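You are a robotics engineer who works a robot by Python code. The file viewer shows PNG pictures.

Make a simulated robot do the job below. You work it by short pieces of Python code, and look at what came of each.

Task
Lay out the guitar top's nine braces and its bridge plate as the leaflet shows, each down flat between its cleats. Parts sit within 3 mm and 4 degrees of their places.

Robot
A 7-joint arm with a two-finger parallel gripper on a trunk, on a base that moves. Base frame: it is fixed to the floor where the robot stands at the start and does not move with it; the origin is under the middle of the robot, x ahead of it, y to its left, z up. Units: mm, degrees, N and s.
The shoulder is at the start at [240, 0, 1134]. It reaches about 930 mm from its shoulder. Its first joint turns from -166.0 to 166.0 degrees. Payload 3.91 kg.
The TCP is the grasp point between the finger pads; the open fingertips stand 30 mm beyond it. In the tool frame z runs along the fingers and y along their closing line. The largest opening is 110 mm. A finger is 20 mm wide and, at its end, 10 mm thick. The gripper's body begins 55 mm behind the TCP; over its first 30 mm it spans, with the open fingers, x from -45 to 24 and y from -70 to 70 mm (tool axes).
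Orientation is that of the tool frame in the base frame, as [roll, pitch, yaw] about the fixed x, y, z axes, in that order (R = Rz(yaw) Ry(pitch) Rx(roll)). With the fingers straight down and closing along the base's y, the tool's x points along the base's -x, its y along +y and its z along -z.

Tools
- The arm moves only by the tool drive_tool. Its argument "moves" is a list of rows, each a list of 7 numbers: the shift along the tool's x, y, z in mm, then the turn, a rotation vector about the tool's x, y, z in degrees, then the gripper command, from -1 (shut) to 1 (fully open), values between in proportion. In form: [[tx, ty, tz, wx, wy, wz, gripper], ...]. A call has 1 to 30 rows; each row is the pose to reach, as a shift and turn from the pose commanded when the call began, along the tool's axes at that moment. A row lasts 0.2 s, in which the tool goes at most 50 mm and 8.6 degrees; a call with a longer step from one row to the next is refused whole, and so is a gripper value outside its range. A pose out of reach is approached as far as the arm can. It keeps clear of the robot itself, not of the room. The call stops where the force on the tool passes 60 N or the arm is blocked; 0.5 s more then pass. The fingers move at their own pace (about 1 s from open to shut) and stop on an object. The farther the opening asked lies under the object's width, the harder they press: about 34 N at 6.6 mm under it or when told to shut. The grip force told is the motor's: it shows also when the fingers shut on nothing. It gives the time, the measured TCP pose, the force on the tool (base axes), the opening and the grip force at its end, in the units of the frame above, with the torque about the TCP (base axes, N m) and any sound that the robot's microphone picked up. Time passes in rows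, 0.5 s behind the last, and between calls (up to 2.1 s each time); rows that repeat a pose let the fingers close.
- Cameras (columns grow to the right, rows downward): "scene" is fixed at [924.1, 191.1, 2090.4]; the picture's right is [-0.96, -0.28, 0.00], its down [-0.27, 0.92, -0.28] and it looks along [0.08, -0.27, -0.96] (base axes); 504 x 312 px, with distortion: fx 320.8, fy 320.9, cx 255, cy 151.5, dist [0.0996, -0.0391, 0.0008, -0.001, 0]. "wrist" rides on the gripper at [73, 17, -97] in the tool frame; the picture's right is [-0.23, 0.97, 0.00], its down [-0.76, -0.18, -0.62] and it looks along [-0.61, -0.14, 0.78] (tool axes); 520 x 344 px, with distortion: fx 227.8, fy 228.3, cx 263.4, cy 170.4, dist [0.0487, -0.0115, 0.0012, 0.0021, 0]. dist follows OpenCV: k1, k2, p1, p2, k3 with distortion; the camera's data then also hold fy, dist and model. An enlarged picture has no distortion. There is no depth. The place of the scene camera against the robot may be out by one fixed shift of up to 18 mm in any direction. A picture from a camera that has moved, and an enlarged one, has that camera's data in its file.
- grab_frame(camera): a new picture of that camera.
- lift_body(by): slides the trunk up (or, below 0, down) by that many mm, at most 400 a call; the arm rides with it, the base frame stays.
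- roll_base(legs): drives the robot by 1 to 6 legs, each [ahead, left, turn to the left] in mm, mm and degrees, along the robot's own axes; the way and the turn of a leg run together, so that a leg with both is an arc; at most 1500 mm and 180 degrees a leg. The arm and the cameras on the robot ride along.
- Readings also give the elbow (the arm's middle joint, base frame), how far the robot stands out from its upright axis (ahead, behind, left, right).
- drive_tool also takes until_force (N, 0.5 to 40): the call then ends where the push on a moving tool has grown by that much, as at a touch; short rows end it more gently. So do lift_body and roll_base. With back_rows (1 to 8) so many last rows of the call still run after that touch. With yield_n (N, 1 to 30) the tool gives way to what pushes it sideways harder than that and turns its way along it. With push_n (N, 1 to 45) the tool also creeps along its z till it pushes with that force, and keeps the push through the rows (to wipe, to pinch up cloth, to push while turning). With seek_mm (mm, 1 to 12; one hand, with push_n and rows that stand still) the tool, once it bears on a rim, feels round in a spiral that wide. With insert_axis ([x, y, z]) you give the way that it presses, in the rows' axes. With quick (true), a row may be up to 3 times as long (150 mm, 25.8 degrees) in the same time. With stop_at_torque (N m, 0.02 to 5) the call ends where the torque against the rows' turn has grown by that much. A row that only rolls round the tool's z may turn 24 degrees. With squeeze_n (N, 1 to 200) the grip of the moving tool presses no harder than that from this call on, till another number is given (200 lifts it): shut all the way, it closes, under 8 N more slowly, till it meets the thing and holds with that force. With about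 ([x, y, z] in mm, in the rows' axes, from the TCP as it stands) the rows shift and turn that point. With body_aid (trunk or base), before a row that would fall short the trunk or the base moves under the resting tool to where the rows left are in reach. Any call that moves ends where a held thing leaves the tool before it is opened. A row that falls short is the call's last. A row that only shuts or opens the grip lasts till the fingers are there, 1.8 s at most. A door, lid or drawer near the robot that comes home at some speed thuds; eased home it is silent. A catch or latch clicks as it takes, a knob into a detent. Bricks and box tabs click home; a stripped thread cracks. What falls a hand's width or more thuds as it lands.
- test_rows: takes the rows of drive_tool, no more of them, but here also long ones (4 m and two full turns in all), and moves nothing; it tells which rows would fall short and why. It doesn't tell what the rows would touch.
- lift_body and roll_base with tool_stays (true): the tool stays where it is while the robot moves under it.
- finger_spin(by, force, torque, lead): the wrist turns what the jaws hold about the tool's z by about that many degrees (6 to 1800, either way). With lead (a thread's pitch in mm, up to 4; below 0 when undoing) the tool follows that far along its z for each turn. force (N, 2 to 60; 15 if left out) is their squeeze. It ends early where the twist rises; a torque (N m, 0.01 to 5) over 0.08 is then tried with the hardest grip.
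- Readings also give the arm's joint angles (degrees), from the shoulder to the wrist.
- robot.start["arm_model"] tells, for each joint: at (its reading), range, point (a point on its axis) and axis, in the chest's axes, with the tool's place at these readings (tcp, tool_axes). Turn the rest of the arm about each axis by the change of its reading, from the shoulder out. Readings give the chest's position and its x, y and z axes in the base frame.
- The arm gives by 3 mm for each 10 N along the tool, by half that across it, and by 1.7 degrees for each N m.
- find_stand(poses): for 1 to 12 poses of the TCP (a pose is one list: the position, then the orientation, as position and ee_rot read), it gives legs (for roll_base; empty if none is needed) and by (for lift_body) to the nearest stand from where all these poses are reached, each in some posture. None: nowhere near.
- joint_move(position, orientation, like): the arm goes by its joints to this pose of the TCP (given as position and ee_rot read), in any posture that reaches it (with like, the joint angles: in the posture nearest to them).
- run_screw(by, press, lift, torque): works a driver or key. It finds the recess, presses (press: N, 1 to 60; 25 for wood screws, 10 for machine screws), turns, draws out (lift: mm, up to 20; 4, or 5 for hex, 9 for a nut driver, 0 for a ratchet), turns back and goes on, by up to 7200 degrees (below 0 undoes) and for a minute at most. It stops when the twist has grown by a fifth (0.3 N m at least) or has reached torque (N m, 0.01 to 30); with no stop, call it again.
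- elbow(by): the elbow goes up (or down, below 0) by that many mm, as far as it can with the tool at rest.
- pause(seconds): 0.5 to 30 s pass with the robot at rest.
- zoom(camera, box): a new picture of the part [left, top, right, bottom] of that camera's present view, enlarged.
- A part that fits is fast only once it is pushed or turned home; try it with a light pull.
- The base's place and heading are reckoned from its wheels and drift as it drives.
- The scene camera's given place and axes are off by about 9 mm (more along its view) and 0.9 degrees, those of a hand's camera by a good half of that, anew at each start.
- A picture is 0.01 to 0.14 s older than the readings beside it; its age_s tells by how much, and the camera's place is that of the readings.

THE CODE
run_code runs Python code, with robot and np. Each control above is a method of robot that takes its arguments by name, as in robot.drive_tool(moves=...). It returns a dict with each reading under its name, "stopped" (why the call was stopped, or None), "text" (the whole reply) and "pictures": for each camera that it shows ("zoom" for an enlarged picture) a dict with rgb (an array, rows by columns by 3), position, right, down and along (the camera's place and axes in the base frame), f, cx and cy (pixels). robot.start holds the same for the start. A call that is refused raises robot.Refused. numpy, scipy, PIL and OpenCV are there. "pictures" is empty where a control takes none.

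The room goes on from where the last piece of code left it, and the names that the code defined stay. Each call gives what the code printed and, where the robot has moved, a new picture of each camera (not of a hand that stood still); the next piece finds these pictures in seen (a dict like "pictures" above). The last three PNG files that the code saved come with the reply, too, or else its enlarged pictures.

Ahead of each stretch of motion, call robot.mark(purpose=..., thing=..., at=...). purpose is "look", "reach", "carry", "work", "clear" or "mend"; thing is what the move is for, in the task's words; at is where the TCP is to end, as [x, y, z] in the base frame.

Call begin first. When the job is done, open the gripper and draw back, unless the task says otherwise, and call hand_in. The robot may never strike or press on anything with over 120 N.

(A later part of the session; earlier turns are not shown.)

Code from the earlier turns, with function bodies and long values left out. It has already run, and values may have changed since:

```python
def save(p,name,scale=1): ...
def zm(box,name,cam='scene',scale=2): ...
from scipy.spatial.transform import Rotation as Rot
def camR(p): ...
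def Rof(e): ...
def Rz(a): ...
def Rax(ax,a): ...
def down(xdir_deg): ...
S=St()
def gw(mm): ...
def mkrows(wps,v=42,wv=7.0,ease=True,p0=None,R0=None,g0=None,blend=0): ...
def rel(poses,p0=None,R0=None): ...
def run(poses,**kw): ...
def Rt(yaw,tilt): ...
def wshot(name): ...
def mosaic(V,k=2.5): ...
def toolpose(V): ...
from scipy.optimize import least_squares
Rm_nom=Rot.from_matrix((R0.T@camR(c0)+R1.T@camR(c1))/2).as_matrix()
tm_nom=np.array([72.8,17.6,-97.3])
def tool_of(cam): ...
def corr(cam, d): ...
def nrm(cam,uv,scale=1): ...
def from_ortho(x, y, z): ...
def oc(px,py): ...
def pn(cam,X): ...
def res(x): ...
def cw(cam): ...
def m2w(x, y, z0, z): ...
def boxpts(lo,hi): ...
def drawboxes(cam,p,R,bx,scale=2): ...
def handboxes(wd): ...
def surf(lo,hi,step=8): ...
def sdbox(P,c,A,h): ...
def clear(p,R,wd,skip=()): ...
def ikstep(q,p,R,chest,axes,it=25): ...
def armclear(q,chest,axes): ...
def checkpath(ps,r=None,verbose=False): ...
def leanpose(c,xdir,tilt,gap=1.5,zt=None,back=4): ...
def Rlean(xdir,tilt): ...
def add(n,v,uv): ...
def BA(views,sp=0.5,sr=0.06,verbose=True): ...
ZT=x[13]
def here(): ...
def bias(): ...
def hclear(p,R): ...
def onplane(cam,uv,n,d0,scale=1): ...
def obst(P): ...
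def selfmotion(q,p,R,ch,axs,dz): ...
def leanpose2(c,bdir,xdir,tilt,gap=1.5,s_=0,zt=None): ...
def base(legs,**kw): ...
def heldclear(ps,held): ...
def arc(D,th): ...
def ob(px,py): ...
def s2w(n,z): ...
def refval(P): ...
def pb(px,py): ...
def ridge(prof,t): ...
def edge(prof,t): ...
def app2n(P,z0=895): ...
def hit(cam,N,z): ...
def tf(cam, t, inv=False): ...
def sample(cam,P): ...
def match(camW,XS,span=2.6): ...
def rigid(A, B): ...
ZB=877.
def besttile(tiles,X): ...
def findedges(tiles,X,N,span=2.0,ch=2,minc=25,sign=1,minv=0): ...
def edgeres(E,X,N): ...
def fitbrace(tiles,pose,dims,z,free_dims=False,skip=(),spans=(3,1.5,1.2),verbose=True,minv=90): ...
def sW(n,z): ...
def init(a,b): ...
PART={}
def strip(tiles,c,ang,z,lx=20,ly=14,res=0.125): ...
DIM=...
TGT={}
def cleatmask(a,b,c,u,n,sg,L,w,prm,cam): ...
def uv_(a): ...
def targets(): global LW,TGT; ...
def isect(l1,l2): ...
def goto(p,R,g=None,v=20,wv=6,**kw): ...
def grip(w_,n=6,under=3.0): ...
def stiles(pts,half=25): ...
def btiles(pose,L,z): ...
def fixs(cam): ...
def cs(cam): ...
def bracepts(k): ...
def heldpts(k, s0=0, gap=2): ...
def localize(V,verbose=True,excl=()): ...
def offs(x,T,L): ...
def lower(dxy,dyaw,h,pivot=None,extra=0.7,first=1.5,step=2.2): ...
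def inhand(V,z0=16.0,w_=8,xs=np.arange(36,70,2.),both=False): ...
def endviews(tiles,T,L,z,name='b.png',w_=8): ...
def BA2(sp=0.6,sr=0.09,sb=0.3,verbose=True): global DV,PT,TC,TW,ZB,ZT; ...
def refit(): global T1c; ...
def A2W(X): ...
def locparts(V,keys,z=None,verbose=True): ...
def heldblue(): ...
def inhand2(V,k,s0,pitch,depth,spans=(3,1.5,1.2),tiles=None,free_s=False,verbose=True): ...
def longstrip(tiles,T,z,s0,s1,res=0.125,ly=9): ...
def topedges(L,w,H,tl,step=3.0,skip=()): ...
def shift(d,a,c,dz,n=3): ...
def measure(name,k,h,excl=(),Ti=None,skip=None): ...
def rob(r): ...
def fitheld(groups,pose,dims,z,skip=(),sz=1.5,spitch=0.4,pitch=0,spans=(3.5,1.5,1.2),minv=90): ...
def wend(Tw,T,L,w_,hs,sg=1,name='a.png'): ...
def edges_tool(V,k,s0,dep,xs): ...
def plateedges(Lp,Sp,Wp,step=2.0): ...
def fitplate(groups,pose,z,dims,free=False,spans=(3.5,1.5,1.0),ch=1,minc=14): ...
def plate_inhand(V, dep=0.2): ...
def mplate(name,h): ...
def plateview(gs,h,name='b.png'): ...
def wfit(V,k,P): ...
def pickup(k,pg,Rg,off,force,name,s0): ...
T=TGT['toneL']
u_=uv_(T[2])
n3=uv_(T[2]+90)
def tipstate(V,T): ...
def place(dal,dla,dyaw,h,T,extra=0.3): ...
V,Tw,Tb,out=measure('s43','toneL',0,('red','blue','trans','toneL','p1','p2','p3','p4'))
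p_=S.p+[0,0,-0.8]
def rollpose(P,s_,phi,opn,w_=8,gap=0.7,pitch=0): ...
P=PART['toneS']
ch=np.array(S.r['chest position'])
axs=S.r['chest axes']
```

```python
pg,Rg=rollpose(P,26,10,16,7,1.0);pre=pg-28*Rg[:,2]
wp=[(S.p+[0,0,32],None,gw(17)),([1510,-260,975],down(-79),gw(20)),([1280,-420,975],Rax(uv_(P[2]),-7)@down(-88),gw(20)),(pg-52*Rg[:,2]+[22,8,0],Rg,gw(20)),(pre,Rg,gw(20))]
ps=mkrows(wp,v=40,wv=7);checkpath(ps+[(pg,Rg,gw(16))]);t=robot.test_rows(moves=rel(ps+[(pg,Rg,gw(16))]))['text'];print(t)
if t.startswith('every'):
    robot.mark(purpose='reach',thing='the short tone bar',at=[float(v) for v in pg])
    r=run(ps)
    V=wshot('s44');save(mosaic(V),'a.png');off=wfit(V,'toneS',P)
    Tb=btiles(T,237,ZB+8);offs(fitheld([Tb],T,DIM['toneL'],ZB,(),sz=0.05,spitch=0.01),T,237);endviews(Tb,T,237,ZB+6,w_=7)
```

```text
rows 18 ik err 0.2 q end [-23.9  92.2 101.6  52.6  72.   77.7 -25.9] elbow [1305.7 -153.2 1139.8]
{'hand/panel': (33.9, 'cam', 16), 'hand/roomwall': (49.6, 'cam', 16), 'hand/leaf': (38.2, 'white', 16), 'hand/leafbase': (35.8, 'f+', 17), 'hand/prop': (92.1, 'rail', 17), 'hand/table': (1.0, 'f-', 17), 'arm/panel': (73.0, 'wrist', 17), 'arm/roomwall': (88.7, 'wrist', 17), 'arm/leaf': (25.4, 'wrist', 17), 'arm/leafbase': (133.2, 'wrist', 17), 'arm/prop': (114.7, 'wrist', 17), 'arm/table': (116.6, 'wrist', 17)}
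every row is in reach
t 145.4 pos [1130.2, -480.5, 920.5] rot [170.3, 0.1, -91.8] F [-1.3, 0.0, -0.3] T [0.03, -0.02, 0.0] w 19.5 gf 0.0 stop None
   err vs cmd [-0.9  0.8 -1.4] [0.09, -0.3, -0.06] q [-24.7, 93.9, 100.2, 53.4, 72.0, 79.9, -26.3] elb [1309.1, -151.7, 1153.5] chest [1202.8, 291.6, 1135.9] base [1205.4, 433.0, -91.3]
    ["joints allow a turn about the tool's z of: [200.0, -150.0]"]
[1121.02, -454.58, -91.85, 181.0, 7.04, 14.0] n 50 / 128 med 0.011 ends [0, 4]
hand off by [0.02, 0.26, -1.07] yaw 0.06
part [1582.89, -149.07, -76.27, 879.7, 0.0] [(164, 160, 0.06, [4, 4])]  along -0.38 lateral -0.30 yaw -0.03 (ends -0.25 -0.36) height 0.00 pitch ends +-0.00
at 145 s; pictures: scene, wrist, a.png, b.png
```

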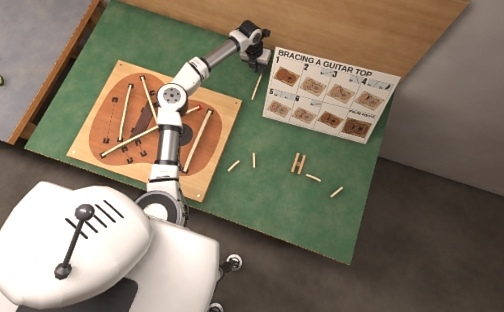

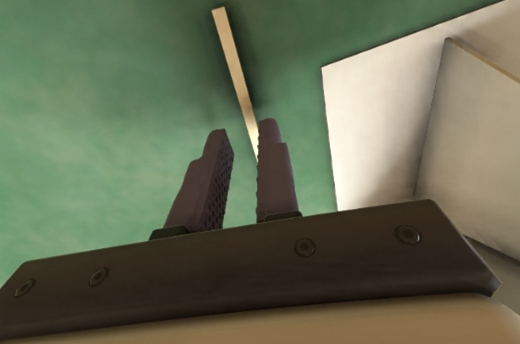

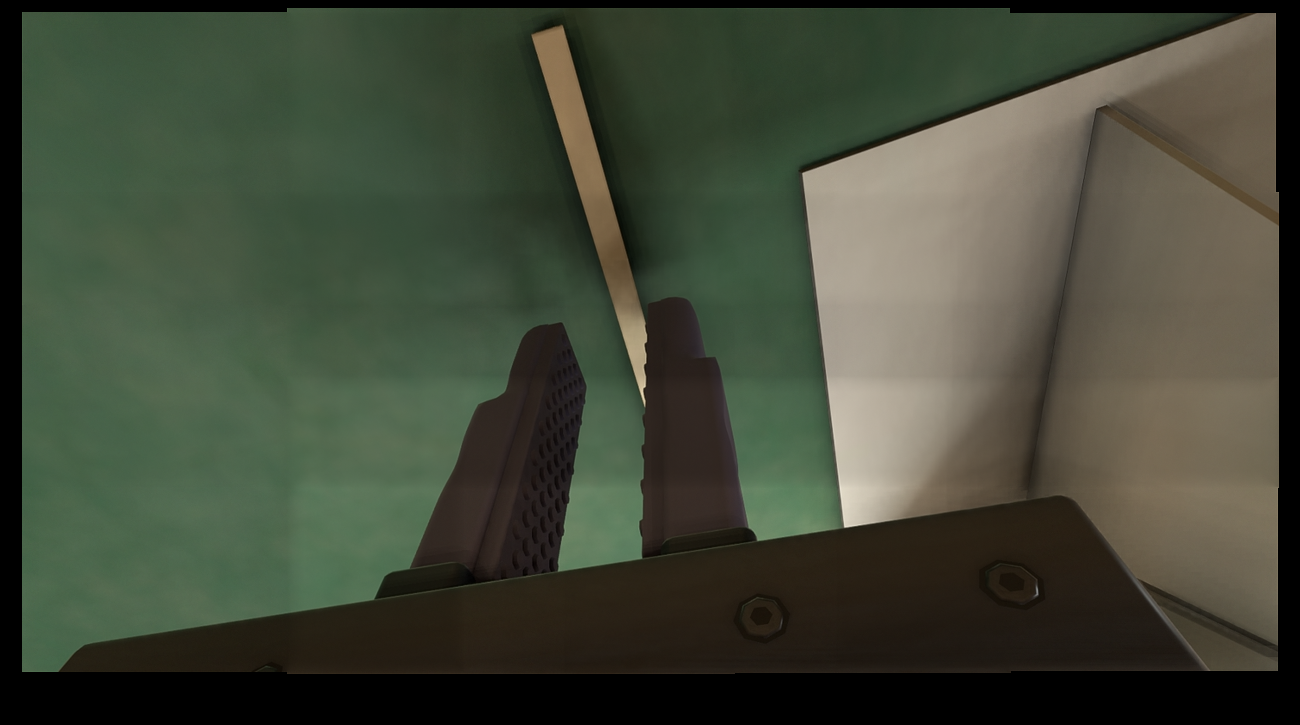

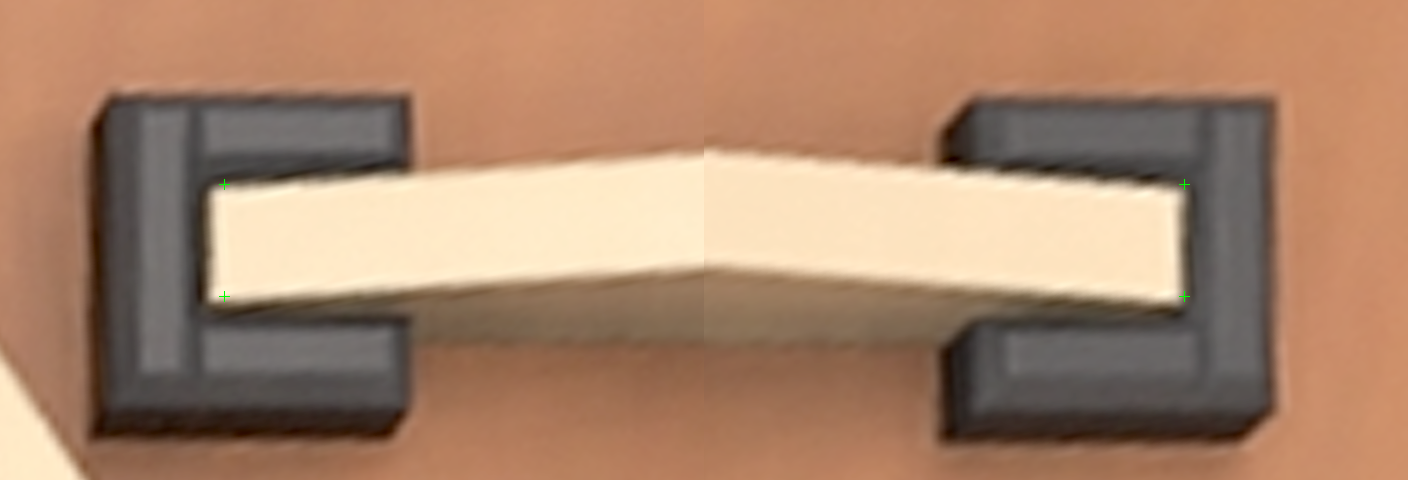

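```python
V=pickup('toneS',pg,Rg,off*[1,1,1.0],9,'s45',26)
xi=inhand2(V,'toneS',26,0,3.3);Vg=V
T=TGT['toneS'];Rp=down(T[2]);u_=uv_(T[2]);n3=uv_(T[2]+90)
ph=np.r_[T[:2],ZB]+xi[4]*u_+[0,0,30+3.3+9.5]
p0_=S.p.copy()
wp=[(p0_-26*S.R[:,2]+[3,0,0],None,None),([1220,-430,962],Rax(uv_(P[2]),-8)@down(-89),None),([1500,-225,968],down(-79),None),(ph+[-35,-22,36],Rp,None),(ph+[-3,-3,12],Rp,None),(ph,Rp,None)]
ps=mkrows(wp,v=38,wv=7);checkpath(ps);heldclear(ps,heldpts('toneS',-26));t=robot.test_rows(moves=rel(ps))['text'];print(t)
EX=('red','blue','trans','toneL','toneS','p1','p2','p3','p4')
if t.startswith('every') and 5.5<S.r['width']<7.3:
    robot.mark(purpose='carry',thing='the short tone bar',at=[float(ph[0]),float(ph[1]),float(ZB+33)])
    r=run(ps)
    V,Tw,Tb,out=measure('s46','toneS',9.3,EX);tipstate(V,T);inhand2(V,'toneS',26,0,3.3);wend(Tw,T,181,7,(0,6,15.3));save(V['cam'],'c.png')
```

```text
t 147.0 pos [1126.4, -481.3, 894.6] rot [170.0, -0.1, -91.8] F [0.2, 0.0, -0.5] T [-0.02, -0.02, 0.02] w 16.3 gf 0.0 stop None
   err vs cmd [ 0.2  0.1 -0.8] [-0.1, 0.0, -0.06] q [-24.1, 91.7, 101.0, 52.6, 72.9, 77.8, -26.0] elb [1306.9, -151.9, 1137.8] chest [1202.8, 291.6, 1135.9] base [1205.4, 433.0, -91.3]
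    ["joints allow a turn about the tool's z of: [200.0, -150.0]"]
t 148.7 pos [1126.4, -481.2, 894.6] rot [170.0, -0.1, -91.8] F [0.0, 0.4, 0.5] T [0.0, -0.01, 0.03] w 5.9 gf 29.6 stop None
   err vs cmd [ 0.2  0.2 -0.8] [-0.1, 0.0, -0.06] q [-24.1, 91.7, 101.0, 52.6, 72.9, 77.8, -26.0] elb [1306.9, -151.9, 1137.8] chest [1202.8, 291.6, 1135.9] base [1205.4, 433.0, -91.3]
    ['mean force: [0.07, -0.3, 0.08]', "joints allow a turn about the tool's z of: [200.0, -150.0]"]
inhand lat 1.12 depth -0.17 yaw 0.00 pitch -0.06 s 26.91 20 0.009
rows 20 ik err 0.3 q end [-101.1  102.4  102.8   95.4   78.6   76.4   -6.8] elbow [1554.4  217.  1205.4]
{'hand/panel': (33.7, 'cam', 0), 'hand/roomwall': (49.5, 'cam', 0), 'hand/leaf': (42.1, 'white', 0), 'hand/leafbase': (51.1, 'f+', 0), 'hand/prop': (97.5, 'rail', 0), 'hand/table': (20.3, 'f-', 0), 'arm/panel': (72.9, 'wrist', 0), 'arm/roomwall': (88.7, 'wrist', 0), 'arm/leaf': (28.8, 'wrist', 0), 'arm/leafbase': (151.7, 'wrist', 0), 'arm/prop': (121.1, 'wrist', 0), 'arm/table': (134.8, 'wrist', 0)}
held {'panel': (69.2, 0), 'roomwall': (85.0, 0), 'leaf': (70.8, 0), 'leafbase': (57.1, 0), 'prop': (137.3, 0), 'table': (19.8, 0)}
every row is in reach
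t 153.2 pos [1631.5, -128.8, 921.3] rot [-179.8, -0.1, -76.4] F [0.1, 0.9, -0.1] T [0.01, 0.02, 0.04] w 6.4 gf 10.9 stop None
   err vs cmd [-0.1 -1.1 -1.2] [-0.05, -0.22, -0.18] q [-101.0, 102.6, 103.0, 95.4, 78.4, 76.1, -6.5] elb [1551.6, 219.0, 1207.0] chest [1202.7, 291.6, 1135.9] base [1205.4, 433.0, -91.3]
    ["joints allow a turn about the tool's z of: [180.0, -160.0]"]
loc n 30 / 30 med 0.025 d [0.09, 0.17, -0.39, 0.01, 0.09, -0.02] tool [1632.53, -126.85, 921.81] [179.99, -0.08, -76.26] minus cmd [0.89, 0.86, -0.69] [-0.08, -0.01, -0.04]
part [1625.21, -100.26, -76.08, 889.0, 0.0] [(77, 75, 0.03, [4, 0])]  along -1.29 lateral 0.29 yaw 0.13 (ends 0.08 0.50) height 9.30 pitch ends +-0.00
part [1625.68, -100.77, -76.2, 889.0, -0.0] [(33, 33, 0.03, [0, 4])]  along -0.68 lateral 0.62 yaw 0.02 (ends 0.60 0.65) height 9.30 pitch ends +--0.00
part [1625.3, -100.28, -76.0, 889.0, -0.0] [(78, 75, 0.05, [4, 0]), (32, 28, 0.07, [0, 0])]  along -1.25 lateral 0.37 yaw 0.21 (ends 0.03 0.70) height 9.30 pitch ends +--0.00
tip along 26.32 lateral 1.07 h 12.11 yaw -0.04
inhand lat 0.04 depth 4.43 yaw 0.05 pitch 0.26 s 27.04 58 0.008
at 153 s; pictures: scene, wrist, b.png, a.png, c.png
```

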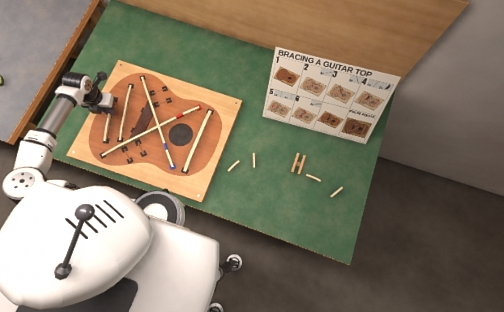

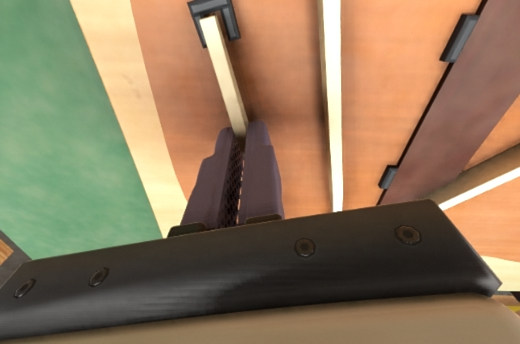

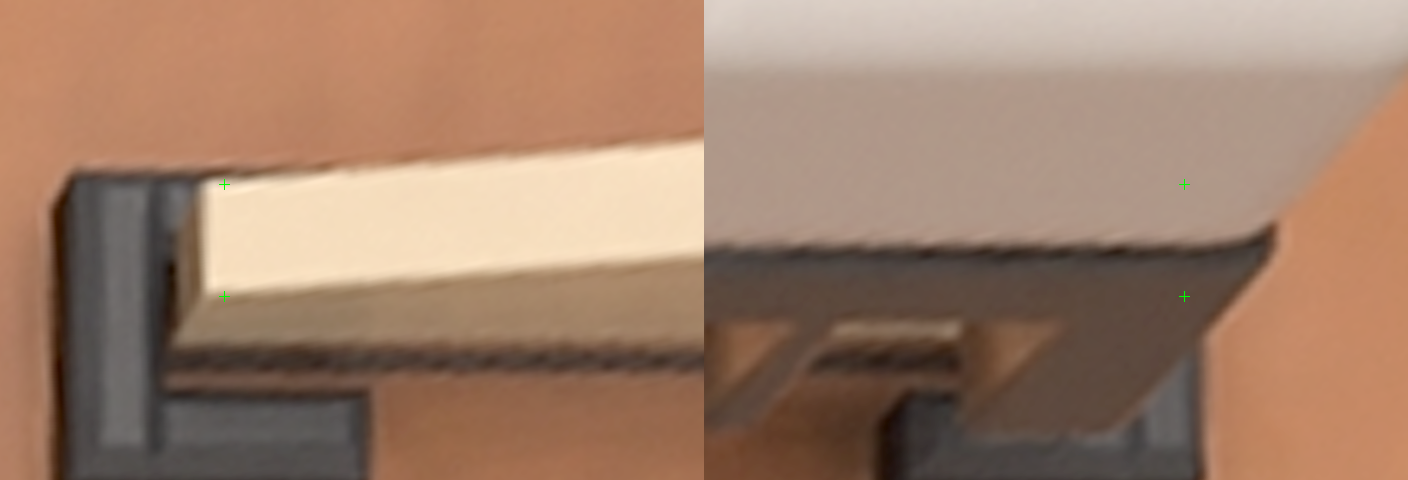

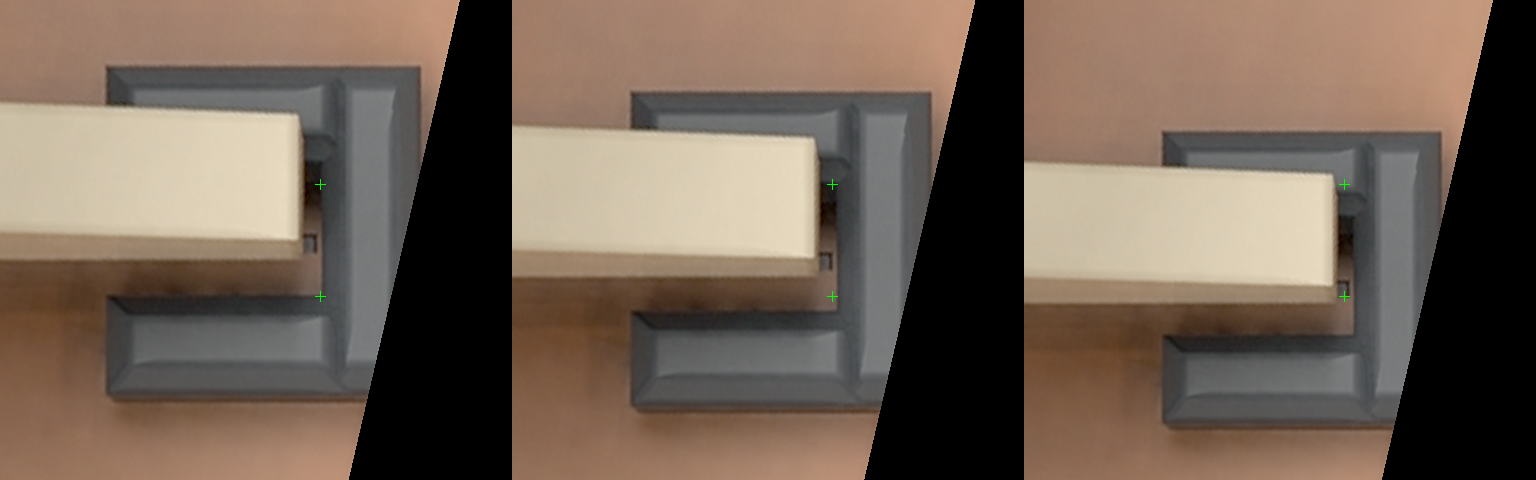

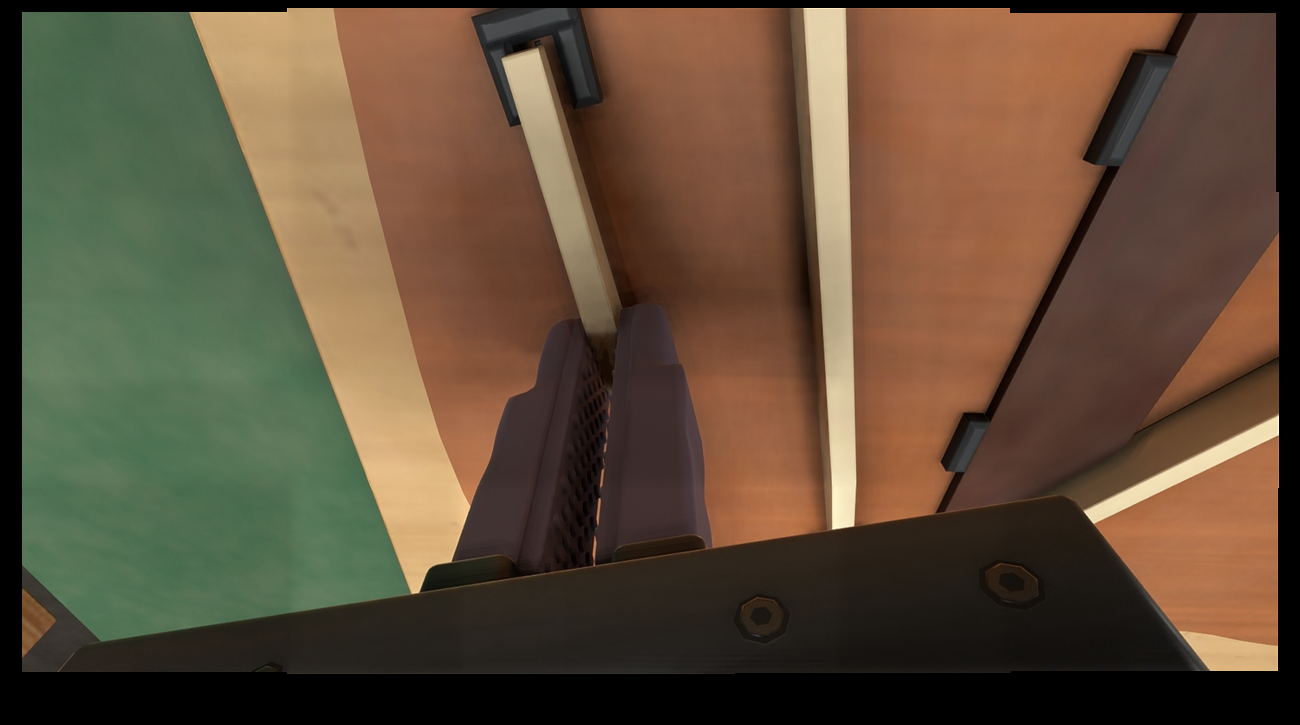

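```python
r=place(0.6,-1.0,-0.05,7.9,T)
V,Tw,Tb,out=measure('s47','toneS',0,EX);tipstate(V,T);inhand2(V,'toneS',26,0,3.3);wend(Tw,T,181,7,(0,6))
```

```text
t 155.0 pos [1629.9, -128.1, 914.3] rot [-179.9, 0.0, -76.4] F [0.9, 0.0, -0.1] T [0.04, -0.01, -0.01] w 6.4 gf 11.3 stop None
   err vs cmd [-0.9  0.4 -0. ] [0.02, -0.1, -0.13] q [-100.7, 102.0, 103.6, 95.3, 78.9, 75.6, -6.8] elb [1552.2, 213.5, 1205.3] chest [1202.8, 291.5, 1135.9] base [1205.4, 433.0, -91.3]
    ["joints allow a turn about the tool's z of: [180.0, -160.0]"]
loc n 29 / 29 med 0.02 d [-0.45, 0.76, -0.29, 0.01, 0.11, 0.01] tool [1631.19, -127.73, 914.68] [-179.99, -0.09, -76.25] minus cmd [0.39, 0.81, 0.38] [-0.09, -0.03, 0.02]
part [1625.18, -101.89, -76.15, 879.7, -0.0] [(78, 74, 0.03, [4, 0])]  along 0.29 lateral -0.13 yaw 0.07 (ends -0.24 -0.03) height 0.00 pitch ends +--0.00
part [1624.77, -101.4, -76.18, 879.7, 0.0] [(34, 34, 0.03, [0, 4])]  along -0.29 lateral -0.41 yaw 0.04 (ends -0.47 -0.36) height 0.00 pitch ends +-0.00
part [1624.92, -101.4, -76.27, 879.71, 0.0] [(77, 70, 0.08, [1, 0]), (34, 34, 0.05, [0, 4])]  along -0.25 lateral -0.27 yaw -0.05 (ends -0.18 -0.35) height 0.00 pitch ends +-0.00
tip along 26.86 lateral -0.45 h 4.98 yaw -0.03
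inhand lat 0.10 depth 4.27 yaw 0.10 pitch 0.65 s 27.06 58 0.012
at 155 s; pictures: scene, wrist, b.png, a.png
```

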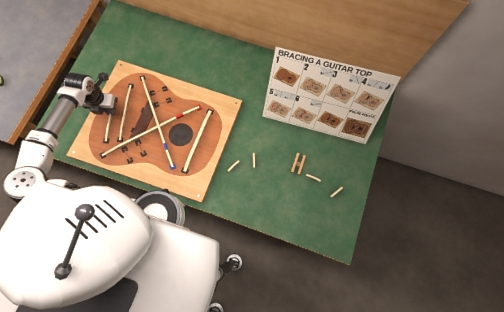

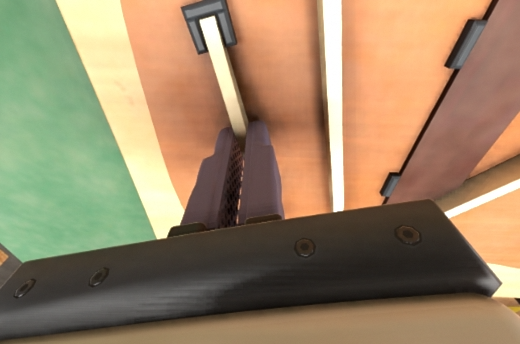

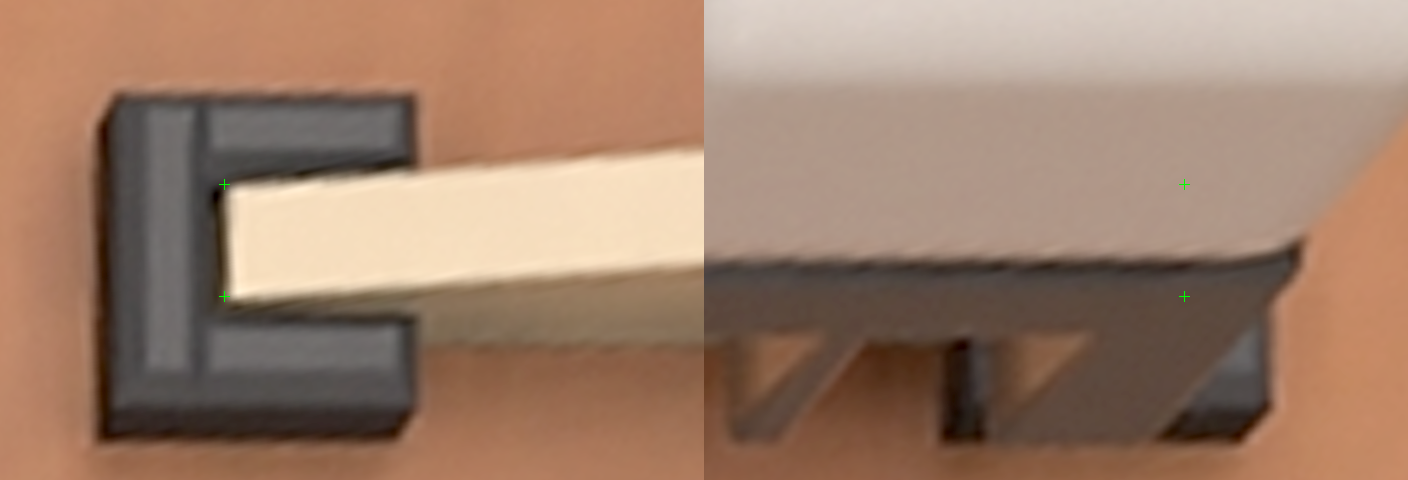

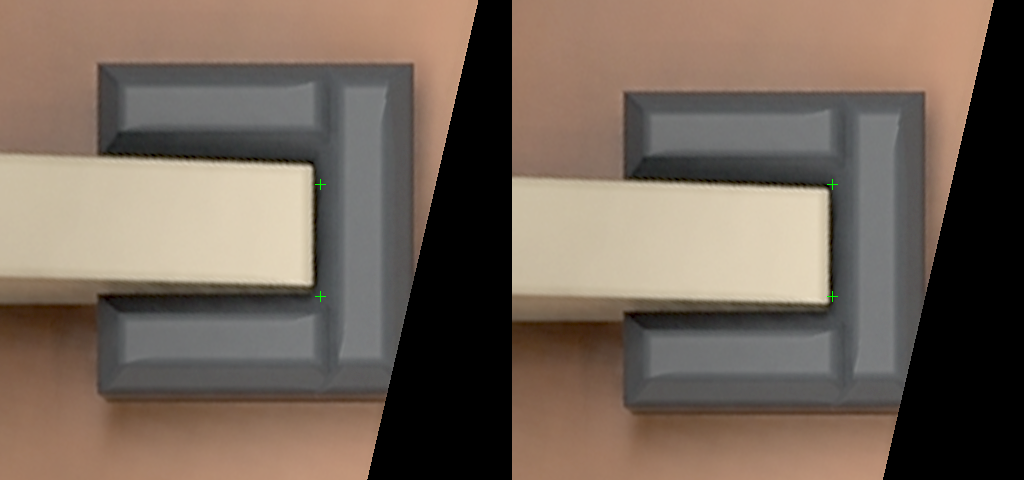

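```python
import inspect
print(S.r['text'])
r=robot.zoom(camera='scene',box=[0,0,504,312])
save(r['pictures']['zoom']['rgb'],'sc.png')
```

```text
t: 155.0
position: [1629.9, -128.1, 914.3]
ee_rot: [-179.9, 0.0, -76.4]
contact_force: [0.9, 0.0, -0.1]
ft_torque: [0.04, -0.01, -0.01]
width: 6.4
grasp_force: 11.3
joint angles: [-100.7, 102.0, 103.6, 95.3, 78.9, 75.6, -6.8]
elbow: [1552.2, 213.5, 1205.3]
joints allow a turn about the tool's z of: [180.0, -160.0]
trunk travel left (down, up): [-650.0, 32.0]
robot x, y, heading: [1205.4, 433.0, -91.3]
stands out: [651.0, 340.0, 499.0, 340.0]
chest position: [1202.8, 291.5, 1135.9]
chest axes: [[-0.0243, -0.9997, 0.0], [0.9997, -0.0243, 0.0], [0.0, 0.0, 1.0]]
at 155 s; pictures: sc.png
```

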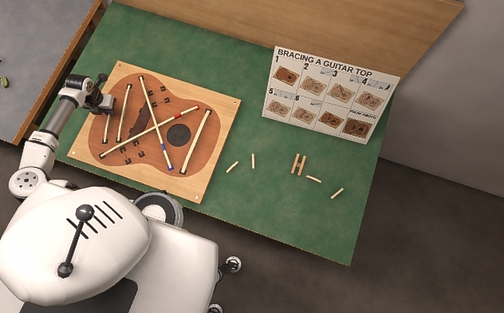

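```python
z=zm([258,80,330,135],'a.png',scale=2)
z=zm([315,95,385,148],'b.png',scale=2)
z=zm([90,70,230,185],'c.png',scale=2)
```

```text
at 155 s; pictures: a.png, b.png, c.png
```

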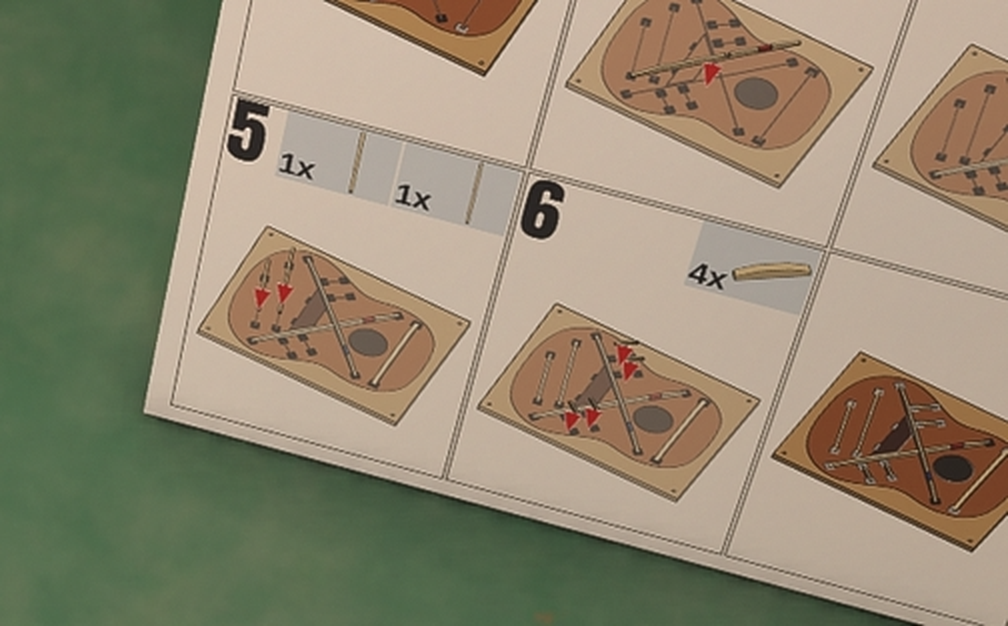

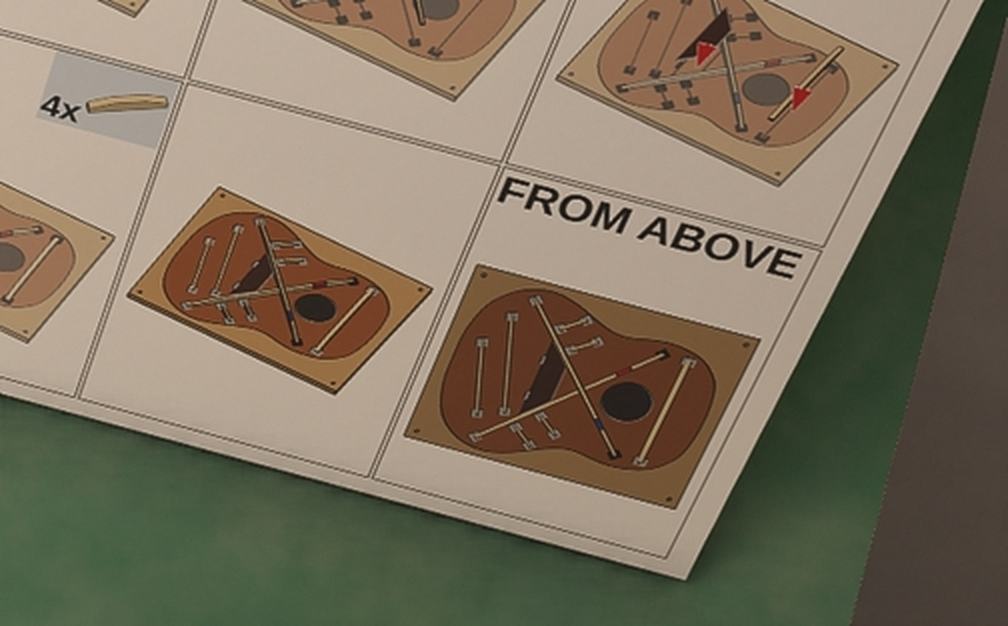

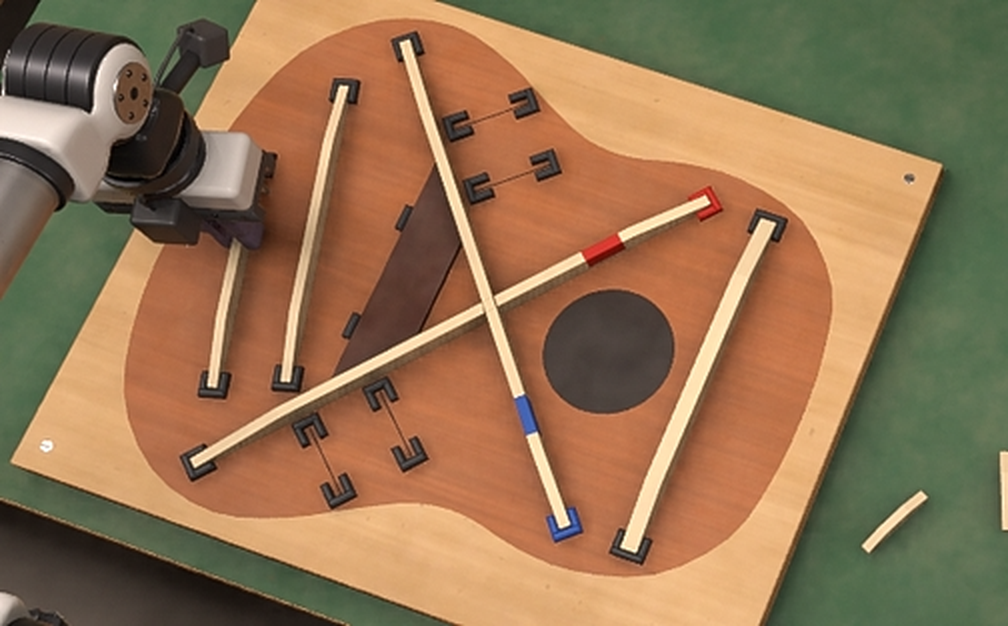

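```python
k='F2';P=PART[k]
T_=stiles([np.r_[P[:2],ZT+10]]);x=fitbrace(T_,P[:3],DIM[k],ZT,minv=70)
p_=S.p+[0,0,-0.7]
Rg=down(P[2]);pg=np.r_[P[:2],ZT+30+1.8]
ps1=[(p_,S.R,S.g)]+[(p_,S.R,gw(16))]*3
ps2=mkrows([(p_+[0,0,32],S.R,gw(16)),([1560,-135,968],S.R,gw(20)),([1250,-170,968],Rg,gw(20)),([1075,-125,950],Rg,gw(20)),(pg+[0,0,26],Rg,gw(20))],p0=p_,g0=gw(16))
checkpath(ps2)
print(robot.test_rows(moves=rel(ps2))['text'])
```

```text
[1036.66, -119.36, -70.46, 58.15, 7.02, 12.0] n 82 / 82 med 0.033 ends [4, 4]
rows 18 ik err 0.2 q end [ -36.6  114.2  103.7  133.1   80.3   64.  -112.2] elbow [1363.8  -99.3 1275.7]
{'hand/panel': (339.7, 'cam', 10), 'hand/roomwall': (355.5, 'cam', 10), 'hand/leaf': (135.1, 'cam', 17), 'hand/leafbase': (156.7, 'cam', 17), 'hand/prop': (147.1, 'cam', 17), 'hand/table': (27.8, 'f-', 17), 'arm/panel': (379.9, 'wrist', 10), 'arm/roomwall': (395.6, 'wrist', 10), 'arm/leaf': (207.2, 'wrist', 17), 'arm/leafbase': (218.0, 'wrist', 17), 'arm/prop': (217.7, 'wrist', 17), 'arm/table': (142.7, 'wrist', 17)}
every row is in reach
at 155 s; pictures: scene, wrist, 1128_zoom.png
```

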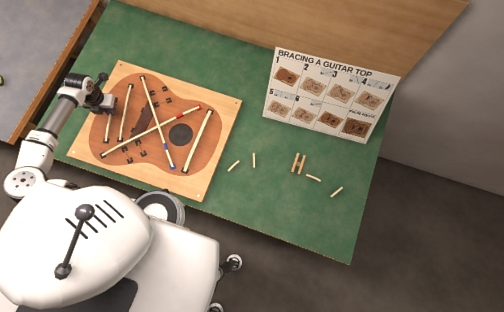

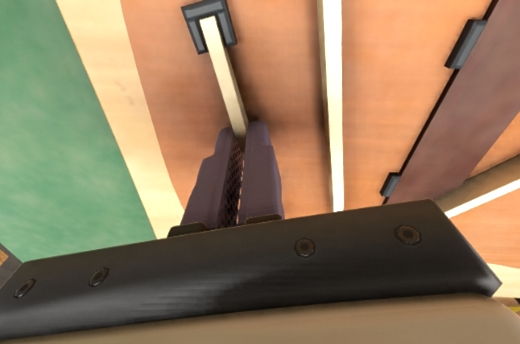

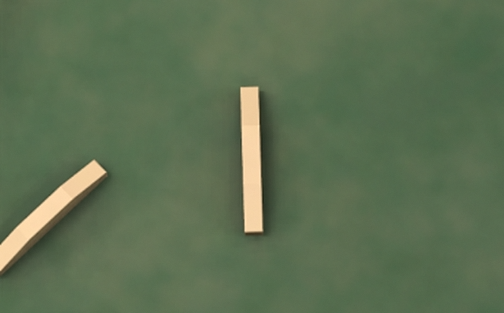

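```python
robot.mark(purpose='clear',thing='short tone bar',at=(p_+[0,0,32]).tolist())
r=run(ps1)
if not r['stopped'] and r['width']>12:
    robot.mark(purpose='reach',thing='finger brace',at=pg.tolist())
    r=run(ps2)
    V=wshot('preF2');mosaic(V);save(V['cam'],'a.png')
    PART[k]=x;P=x;off=wfit(V,k,P)
    T=TGT['toneS'];Tb=btiles(T,181,ZB+8);x_=fitheld([Tb],T,DIM['toneS'],ZB,sz=0.05,spitch=0.01);offs(x_,T,181);endviews(Tb,T,181,ZB+6,w_=7)
```

```text
t 156.1 pos [1629.5, -128.1, 913.6] rot [-179.9, -0.1, -76.4] F [0.0, 0.4, 0.2] T [0.03, -0.01, 0.01] w 16.4 gf 0.0 stop None
   err vs cmd [-1.3  0.4 -0. ] [-0.07, -0.12, -0.13] q [-100.7, 101.9, 103.7, 95.3, 79.0, 75.5, -6.9] elb [1552.2, 213.5, 1205.3] chest [1202.8, 291.5, 1135.9] base [1205.4, 433.0, -91.3]
    ['mean force: [0.2, 0.25, 0.05]', "joints allow a turn about the tool's z of: [180.0, -160.0]"]
t 160.2 pos [1034.9, -120.1, 918.0] rot [-180.0, -0.2, -70.5] F [-0.3, 0.6, 0.4] T [0.03, 0.01, 0.0] w 19.3 gf 0.0 stop None
   err vs cmd [-1.5 -0.8 -0.4] [-0.19, -0.07, -0.04] q [-38.3, 105.9, 99.5, 132.9, 84.6, 72.4, -113.5] elb [1379.7, -104.6, 1230.7] chest [1202.8, 291.6, 1136.3] base [1205.4, 433.0, -91.3]
    ["joints allow a turn about the tool's z of: [280.0, -60.0]"]
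[1036.77, -119.38, -70.54, 57.99, 8.93, 12.0] n 58 / 82 med 0.022 ends [2, 4]
hand off by [-0.58, -0.05, -0.22] yaw 0.11
part [1625.12, -101.66, -76.16, 879.7, -0.0] [(125, 125, 0.03, [4, 4])]  along 0.05 lateral -0.14 yaw 0.06 (ends -0.23 -0.05) height -0.00 pitch ends +--0.00
at 160 s; pictures: scene, wrist, a.png, b.png
```

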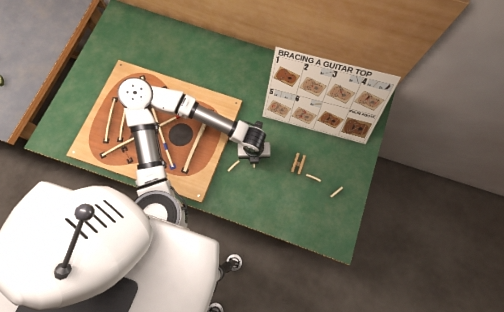

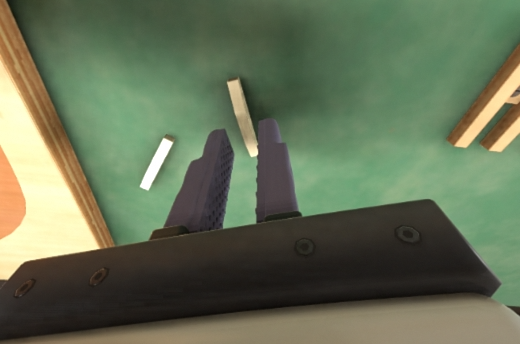

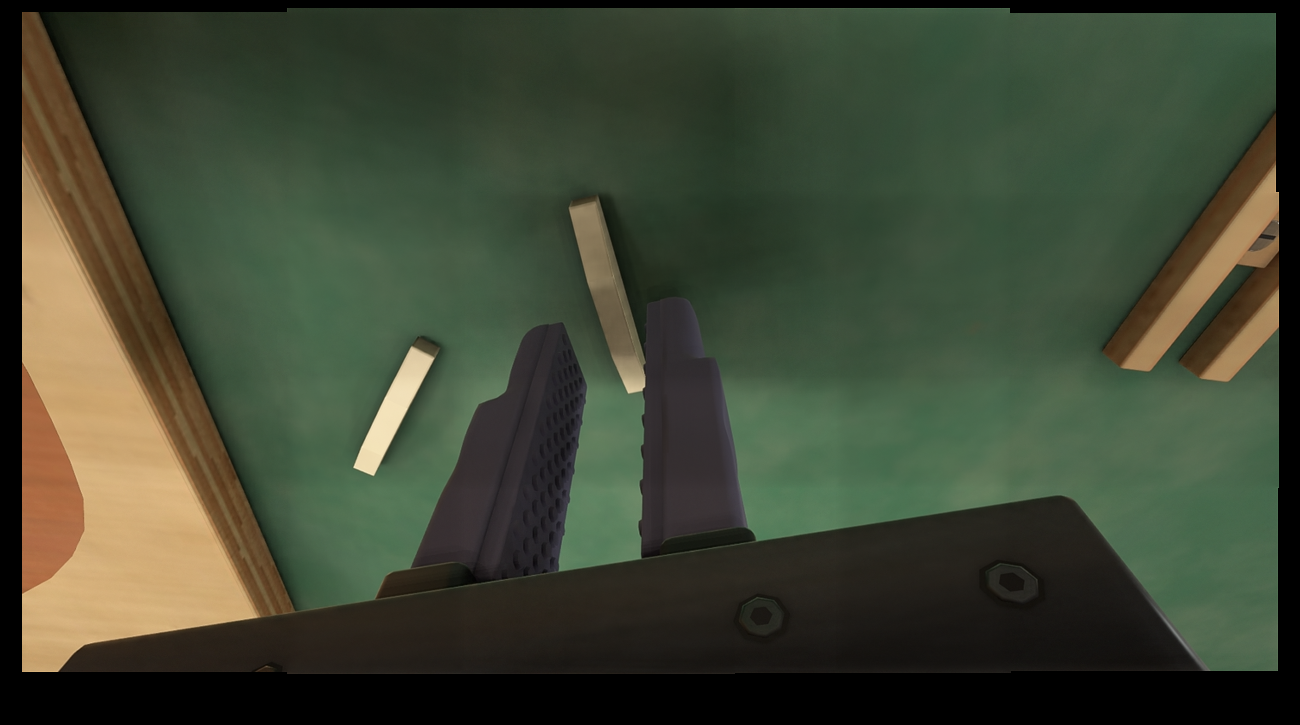

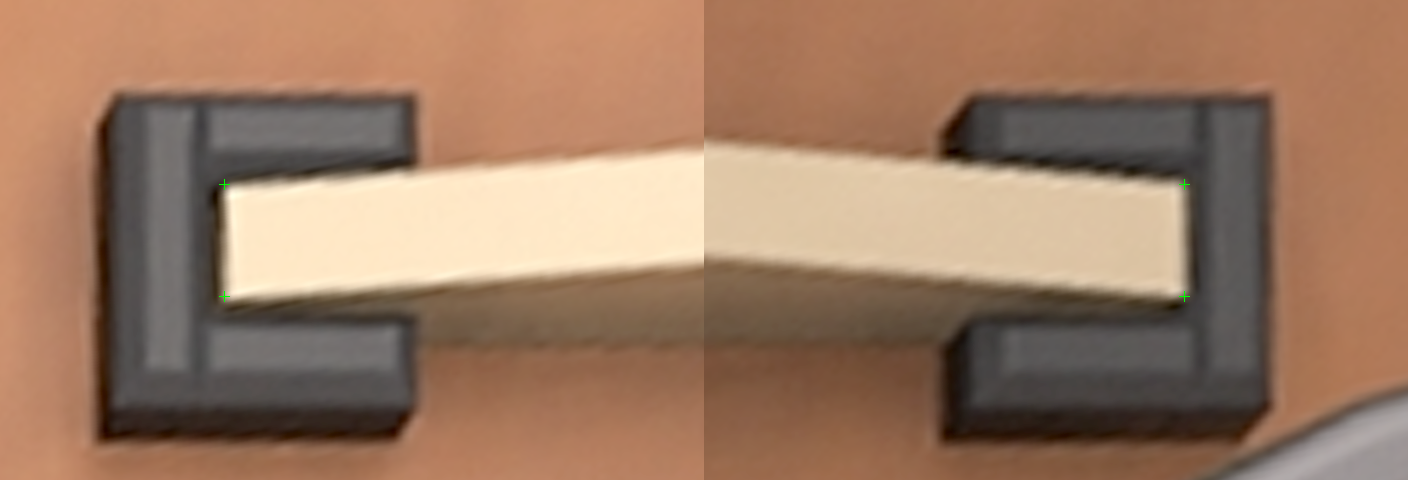

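```python
def wfit2(V,k,P):
    c=V['cam'];Rc=camR(c);pr,Rr=tool_of(c);pm=(pr+np.array(S.r['position'])+S.p)/3;Rm=Rot.from_matrix([Rr,Rof(S.r['ee_rot']),S.R]).mean().as_matrix()
    d=np.r_[Rc.T@(pm+Rm@tm_nom-c['position']),np.degrees(Rot.from_matrix(Rc.T@Rm@Rm_nom).as_rotvec())]
    tl=[cw(corr(t,d)) for t in V['tiles']]
    P0,N0=topedges(*DIM[k],step=1.5);N=N0@Rz(P[2]).T
    m=N@S.R[:,1]<0.5;P0,N0=P0[m],N0[m];x=np.array(P[:3],float)
    model=lambda x:(P0@Rz(x[2]).T+[x[0],x[1],ZT],N0@Rz(x[2]).T)
    for sp in (3,1.5,1.2):
        E=findedges(tl,*model(x),span=sp,minv=70)
        x=least_squares(lambda y:np.r_[edgeres(E,*model(y))/0.15,(y-P[:3])/30],x,loss='cauchy').x
    rr=edgeres(E,*model(x));print(np.round(x,2).tolist(),len(E),len(P0),np.median(np.abs(rr)).round(3),[np.round([r_ for e,r_ in zip(E,rr) if N0[e[0],0]==sg],2).tolist() for sg in (-1,1)])
    off=pm-S.p+np.r_[P[:2]-x[:2],0];print('hand off by',np.round(off,2).tolist(),'yaw',round(np.degrees(Rot.from_matrix(Rm@S.R.T).as_rotvec())[2]+P[2]-x[2],2));return off
off=wfit2(V,k,P)
```

```text
[1037.68, -119.07, -70.56] 39 45 0.015 [[-0.03, -0.02, 0.01], [0.01, 0.01, -0.02, -0.04]]
hand off by [-1.5, -0.36, -0.22] yaw 0.13
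at 160 s; pictures: none, as the robot has not moved
```

```python
r=run(mkrows([(pg-off,Rg,gw(16))],v=14))
r=grip(7,3,under=2)
V=wshot('gF2');mosaic(V);save(V['cam'],'a.png')
```

```text
t 161.7 pos [1037.4, -118.3, 891.9] rot [-180.0, -0.2, -70.6] F [-0.5, 0.2, 0.2] T [0.03, -0.03, 0.01] w 16.1 gf 0.1 stop None
   err vs cmd [-0.5  0.6 -0.7] [-0.19, -0.07, -0.14] q [-37.5, 104.1, 103.5, 132.9, 88.7, 70.7, -114.4] elb [1377.9, -111.8, 1214.8] chest [1202.7, 291.6, 1136.3] base [1205.4, 433.0, -91.3]
    ["joints allow a turn about the tool's z of: [280.0, -60.0]"]
t 162.9 pos [1037.5, -118.3, 892.1] rot [-180.0, -0.2, -70.6] F [-0.4, 0.1, -0.6] T [0.01, 0.04, 0.0] w 5.9 gf 16.5 stop None
   err vs cmd [-0.4  0.6 -0.5] [-0.19, -0.07, -0.14] q [-37.6, 104.1, 103.5, 132.9, 88.6, 70.7, -114.3] elb [1377.9, -111.8, 1214.8] chest [1202.8, 291.6, 1136.3] base [1205.4, 433.0, -91.3]
    ['mean force: [0.25, -0.01, 0.05]', "joints allow a turn about the tool's z of: [280.0, -60.0]"]
at 163 s; pictures: scene, wrist, a.png
```

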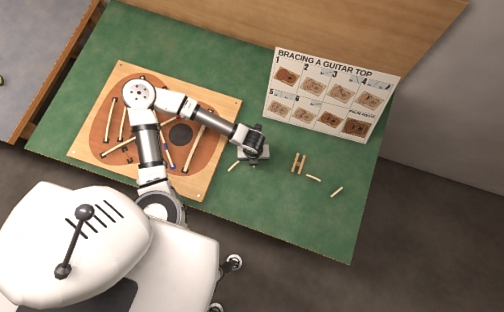

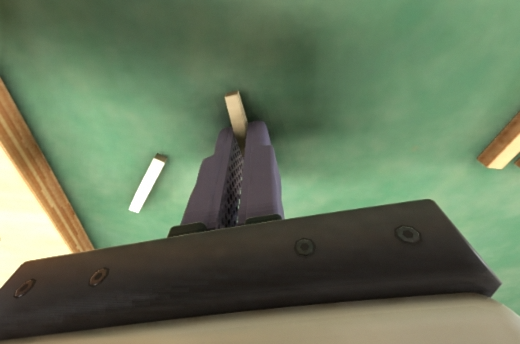

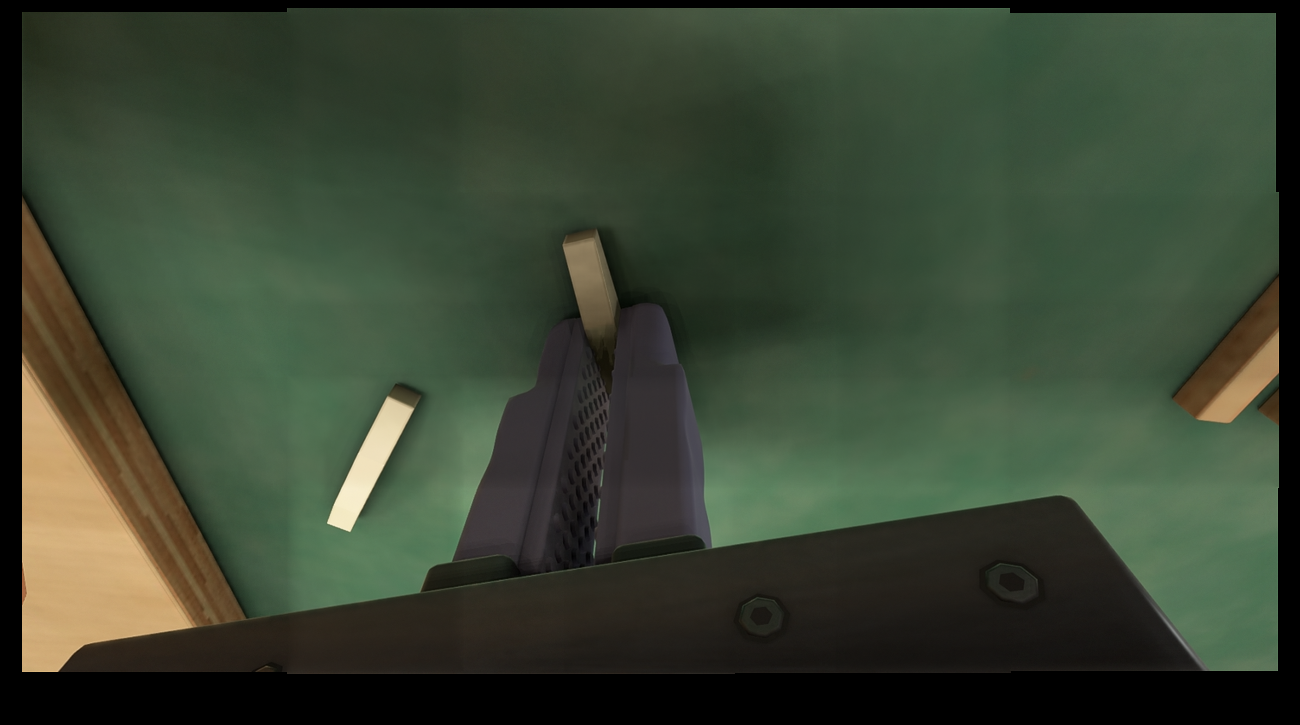

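```python
TK='fa';T=TGT[TK];Rh=down(T[2]);ph=np.r_[T[:2],ZB+9.5+31.8]
ps=mkrows([(S.p+[0,0,28],S.R,S.g),([1090,-130,962],S.R,S.g),([1260,-150,965],Rh,S.g),([1440,-55,958],Rh,S.g),(ph+[0,0,20],Rh,S.g),(ph,Rh,S.g)])
checkpath(ps);tt=robot.test_rows(moves=rel(ps))['text'];print(tt)
if 'every row' in tt:
    robot.mark(purpose='carry',thing='finger brace',at=(ph-[0,0,9.5]).tolist())
    r=run(ps)
    V,Tw,Tb,out=measure('hfa','fa',9.5,excl=EX+('fa',));tipstate(V,T);save(V['cam'],'a.png')
```

```text
rows 15 ik err 0.3 q end [-117.5  104.1   98.   133.9   85.2   74.6  -63.3] elbow [1530.3  314.8 1219. ]
{'hand/panel': (368.2, 'cam', 5), 'hand/roomwall': (383.9, 'cam', 5), 'hand/leaf': (132.3, 'cam', 0), 'hand/leafbase': (151.7, 'cam', 0), 'hand/prop': (145.0, 'cam', 0), 'hand/table': (21.7, 'f+', 0), 'arm/panel': (399.4, 'wrist', 6), 'arm/roomwall': (415.2, 'wrist', 6), 'arm/leaf': (204.2, 'wrist', 0), 'arm/leafbase': (213.8, 'wrist', 0), 'arm/prop': (215.2, 'wrist', 0), 'arm/table': (136.7, 'wrist', 0)}
every row is in reach
t 166.2 pos [1464.2, -33.0, 936.5] rot [-180.0, 0.1, -42.7] F [-0.1, 0.0, -0.1] T [-0.04, -0.01, 0.0] w 5.9 gf 16.0 stop None
   err vs cmd [-3.6 -3.8 15.5] [0.07, 0.07, 0.03] q [-117.5, 105.1, 95.5, 133.9, 82.6, 75.7, -63.4] elb [1530.7, 315.7, 1226.9] chest [1202.7, 291.6, 1136.2] base [1205.3, 433.0, -91.3]
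    ["out of reach, approached as far as the arm can: row 14 (row 14: the arm would meet the robot's body; short by 6.0 mm and 0.0 degrees)", "joints allow a turn about the tool's z of: [0.0, -100.0]"]
loc n 67 / 67 med 0.024 d [0.88, 0.06, 0.98, -0.14, 0.12, -0.11] tool [1464.28, -31.23, 936.39] [179.96, 0.18, -42.62] minus cmd [-3.56, -2.03, 15.39] [0.09, 0.16, 0.11]
part [1466.93, -30.28, -42.21, 889.2, -0.0] [(19, 19, 0.04, [0, 0])]  along 0.06 lateral -1.41 yaw 0.52 (ends -1.67 -1.15) height 9.50 pitch ends +--0.00
part [1467.2, -30.0, -41.71, 889.2, 0.0] [(24, 12, 0.3, [0, 0])]  along 0.07 lateral -1.02 yaw 1.02 (ends -1.54 -0.50) height 9.50 pitch ends +-0.00
part [1467.16, -30.15, -41.38, 889.2, 0.0] [(18, 18, 0.07, [0, 0]), (25, 12, 0.34, [0, 0])]  along 0.14 lateral -1.16 yaw 1.35 (ends -1.84 -0.48) height 9.50 pitch ends +-0.00
tip along -1.33 lateral -3.93 h 26.69 yaw 0.11
at 166 s; pictures: scene, wrist, b.png, a.png
```

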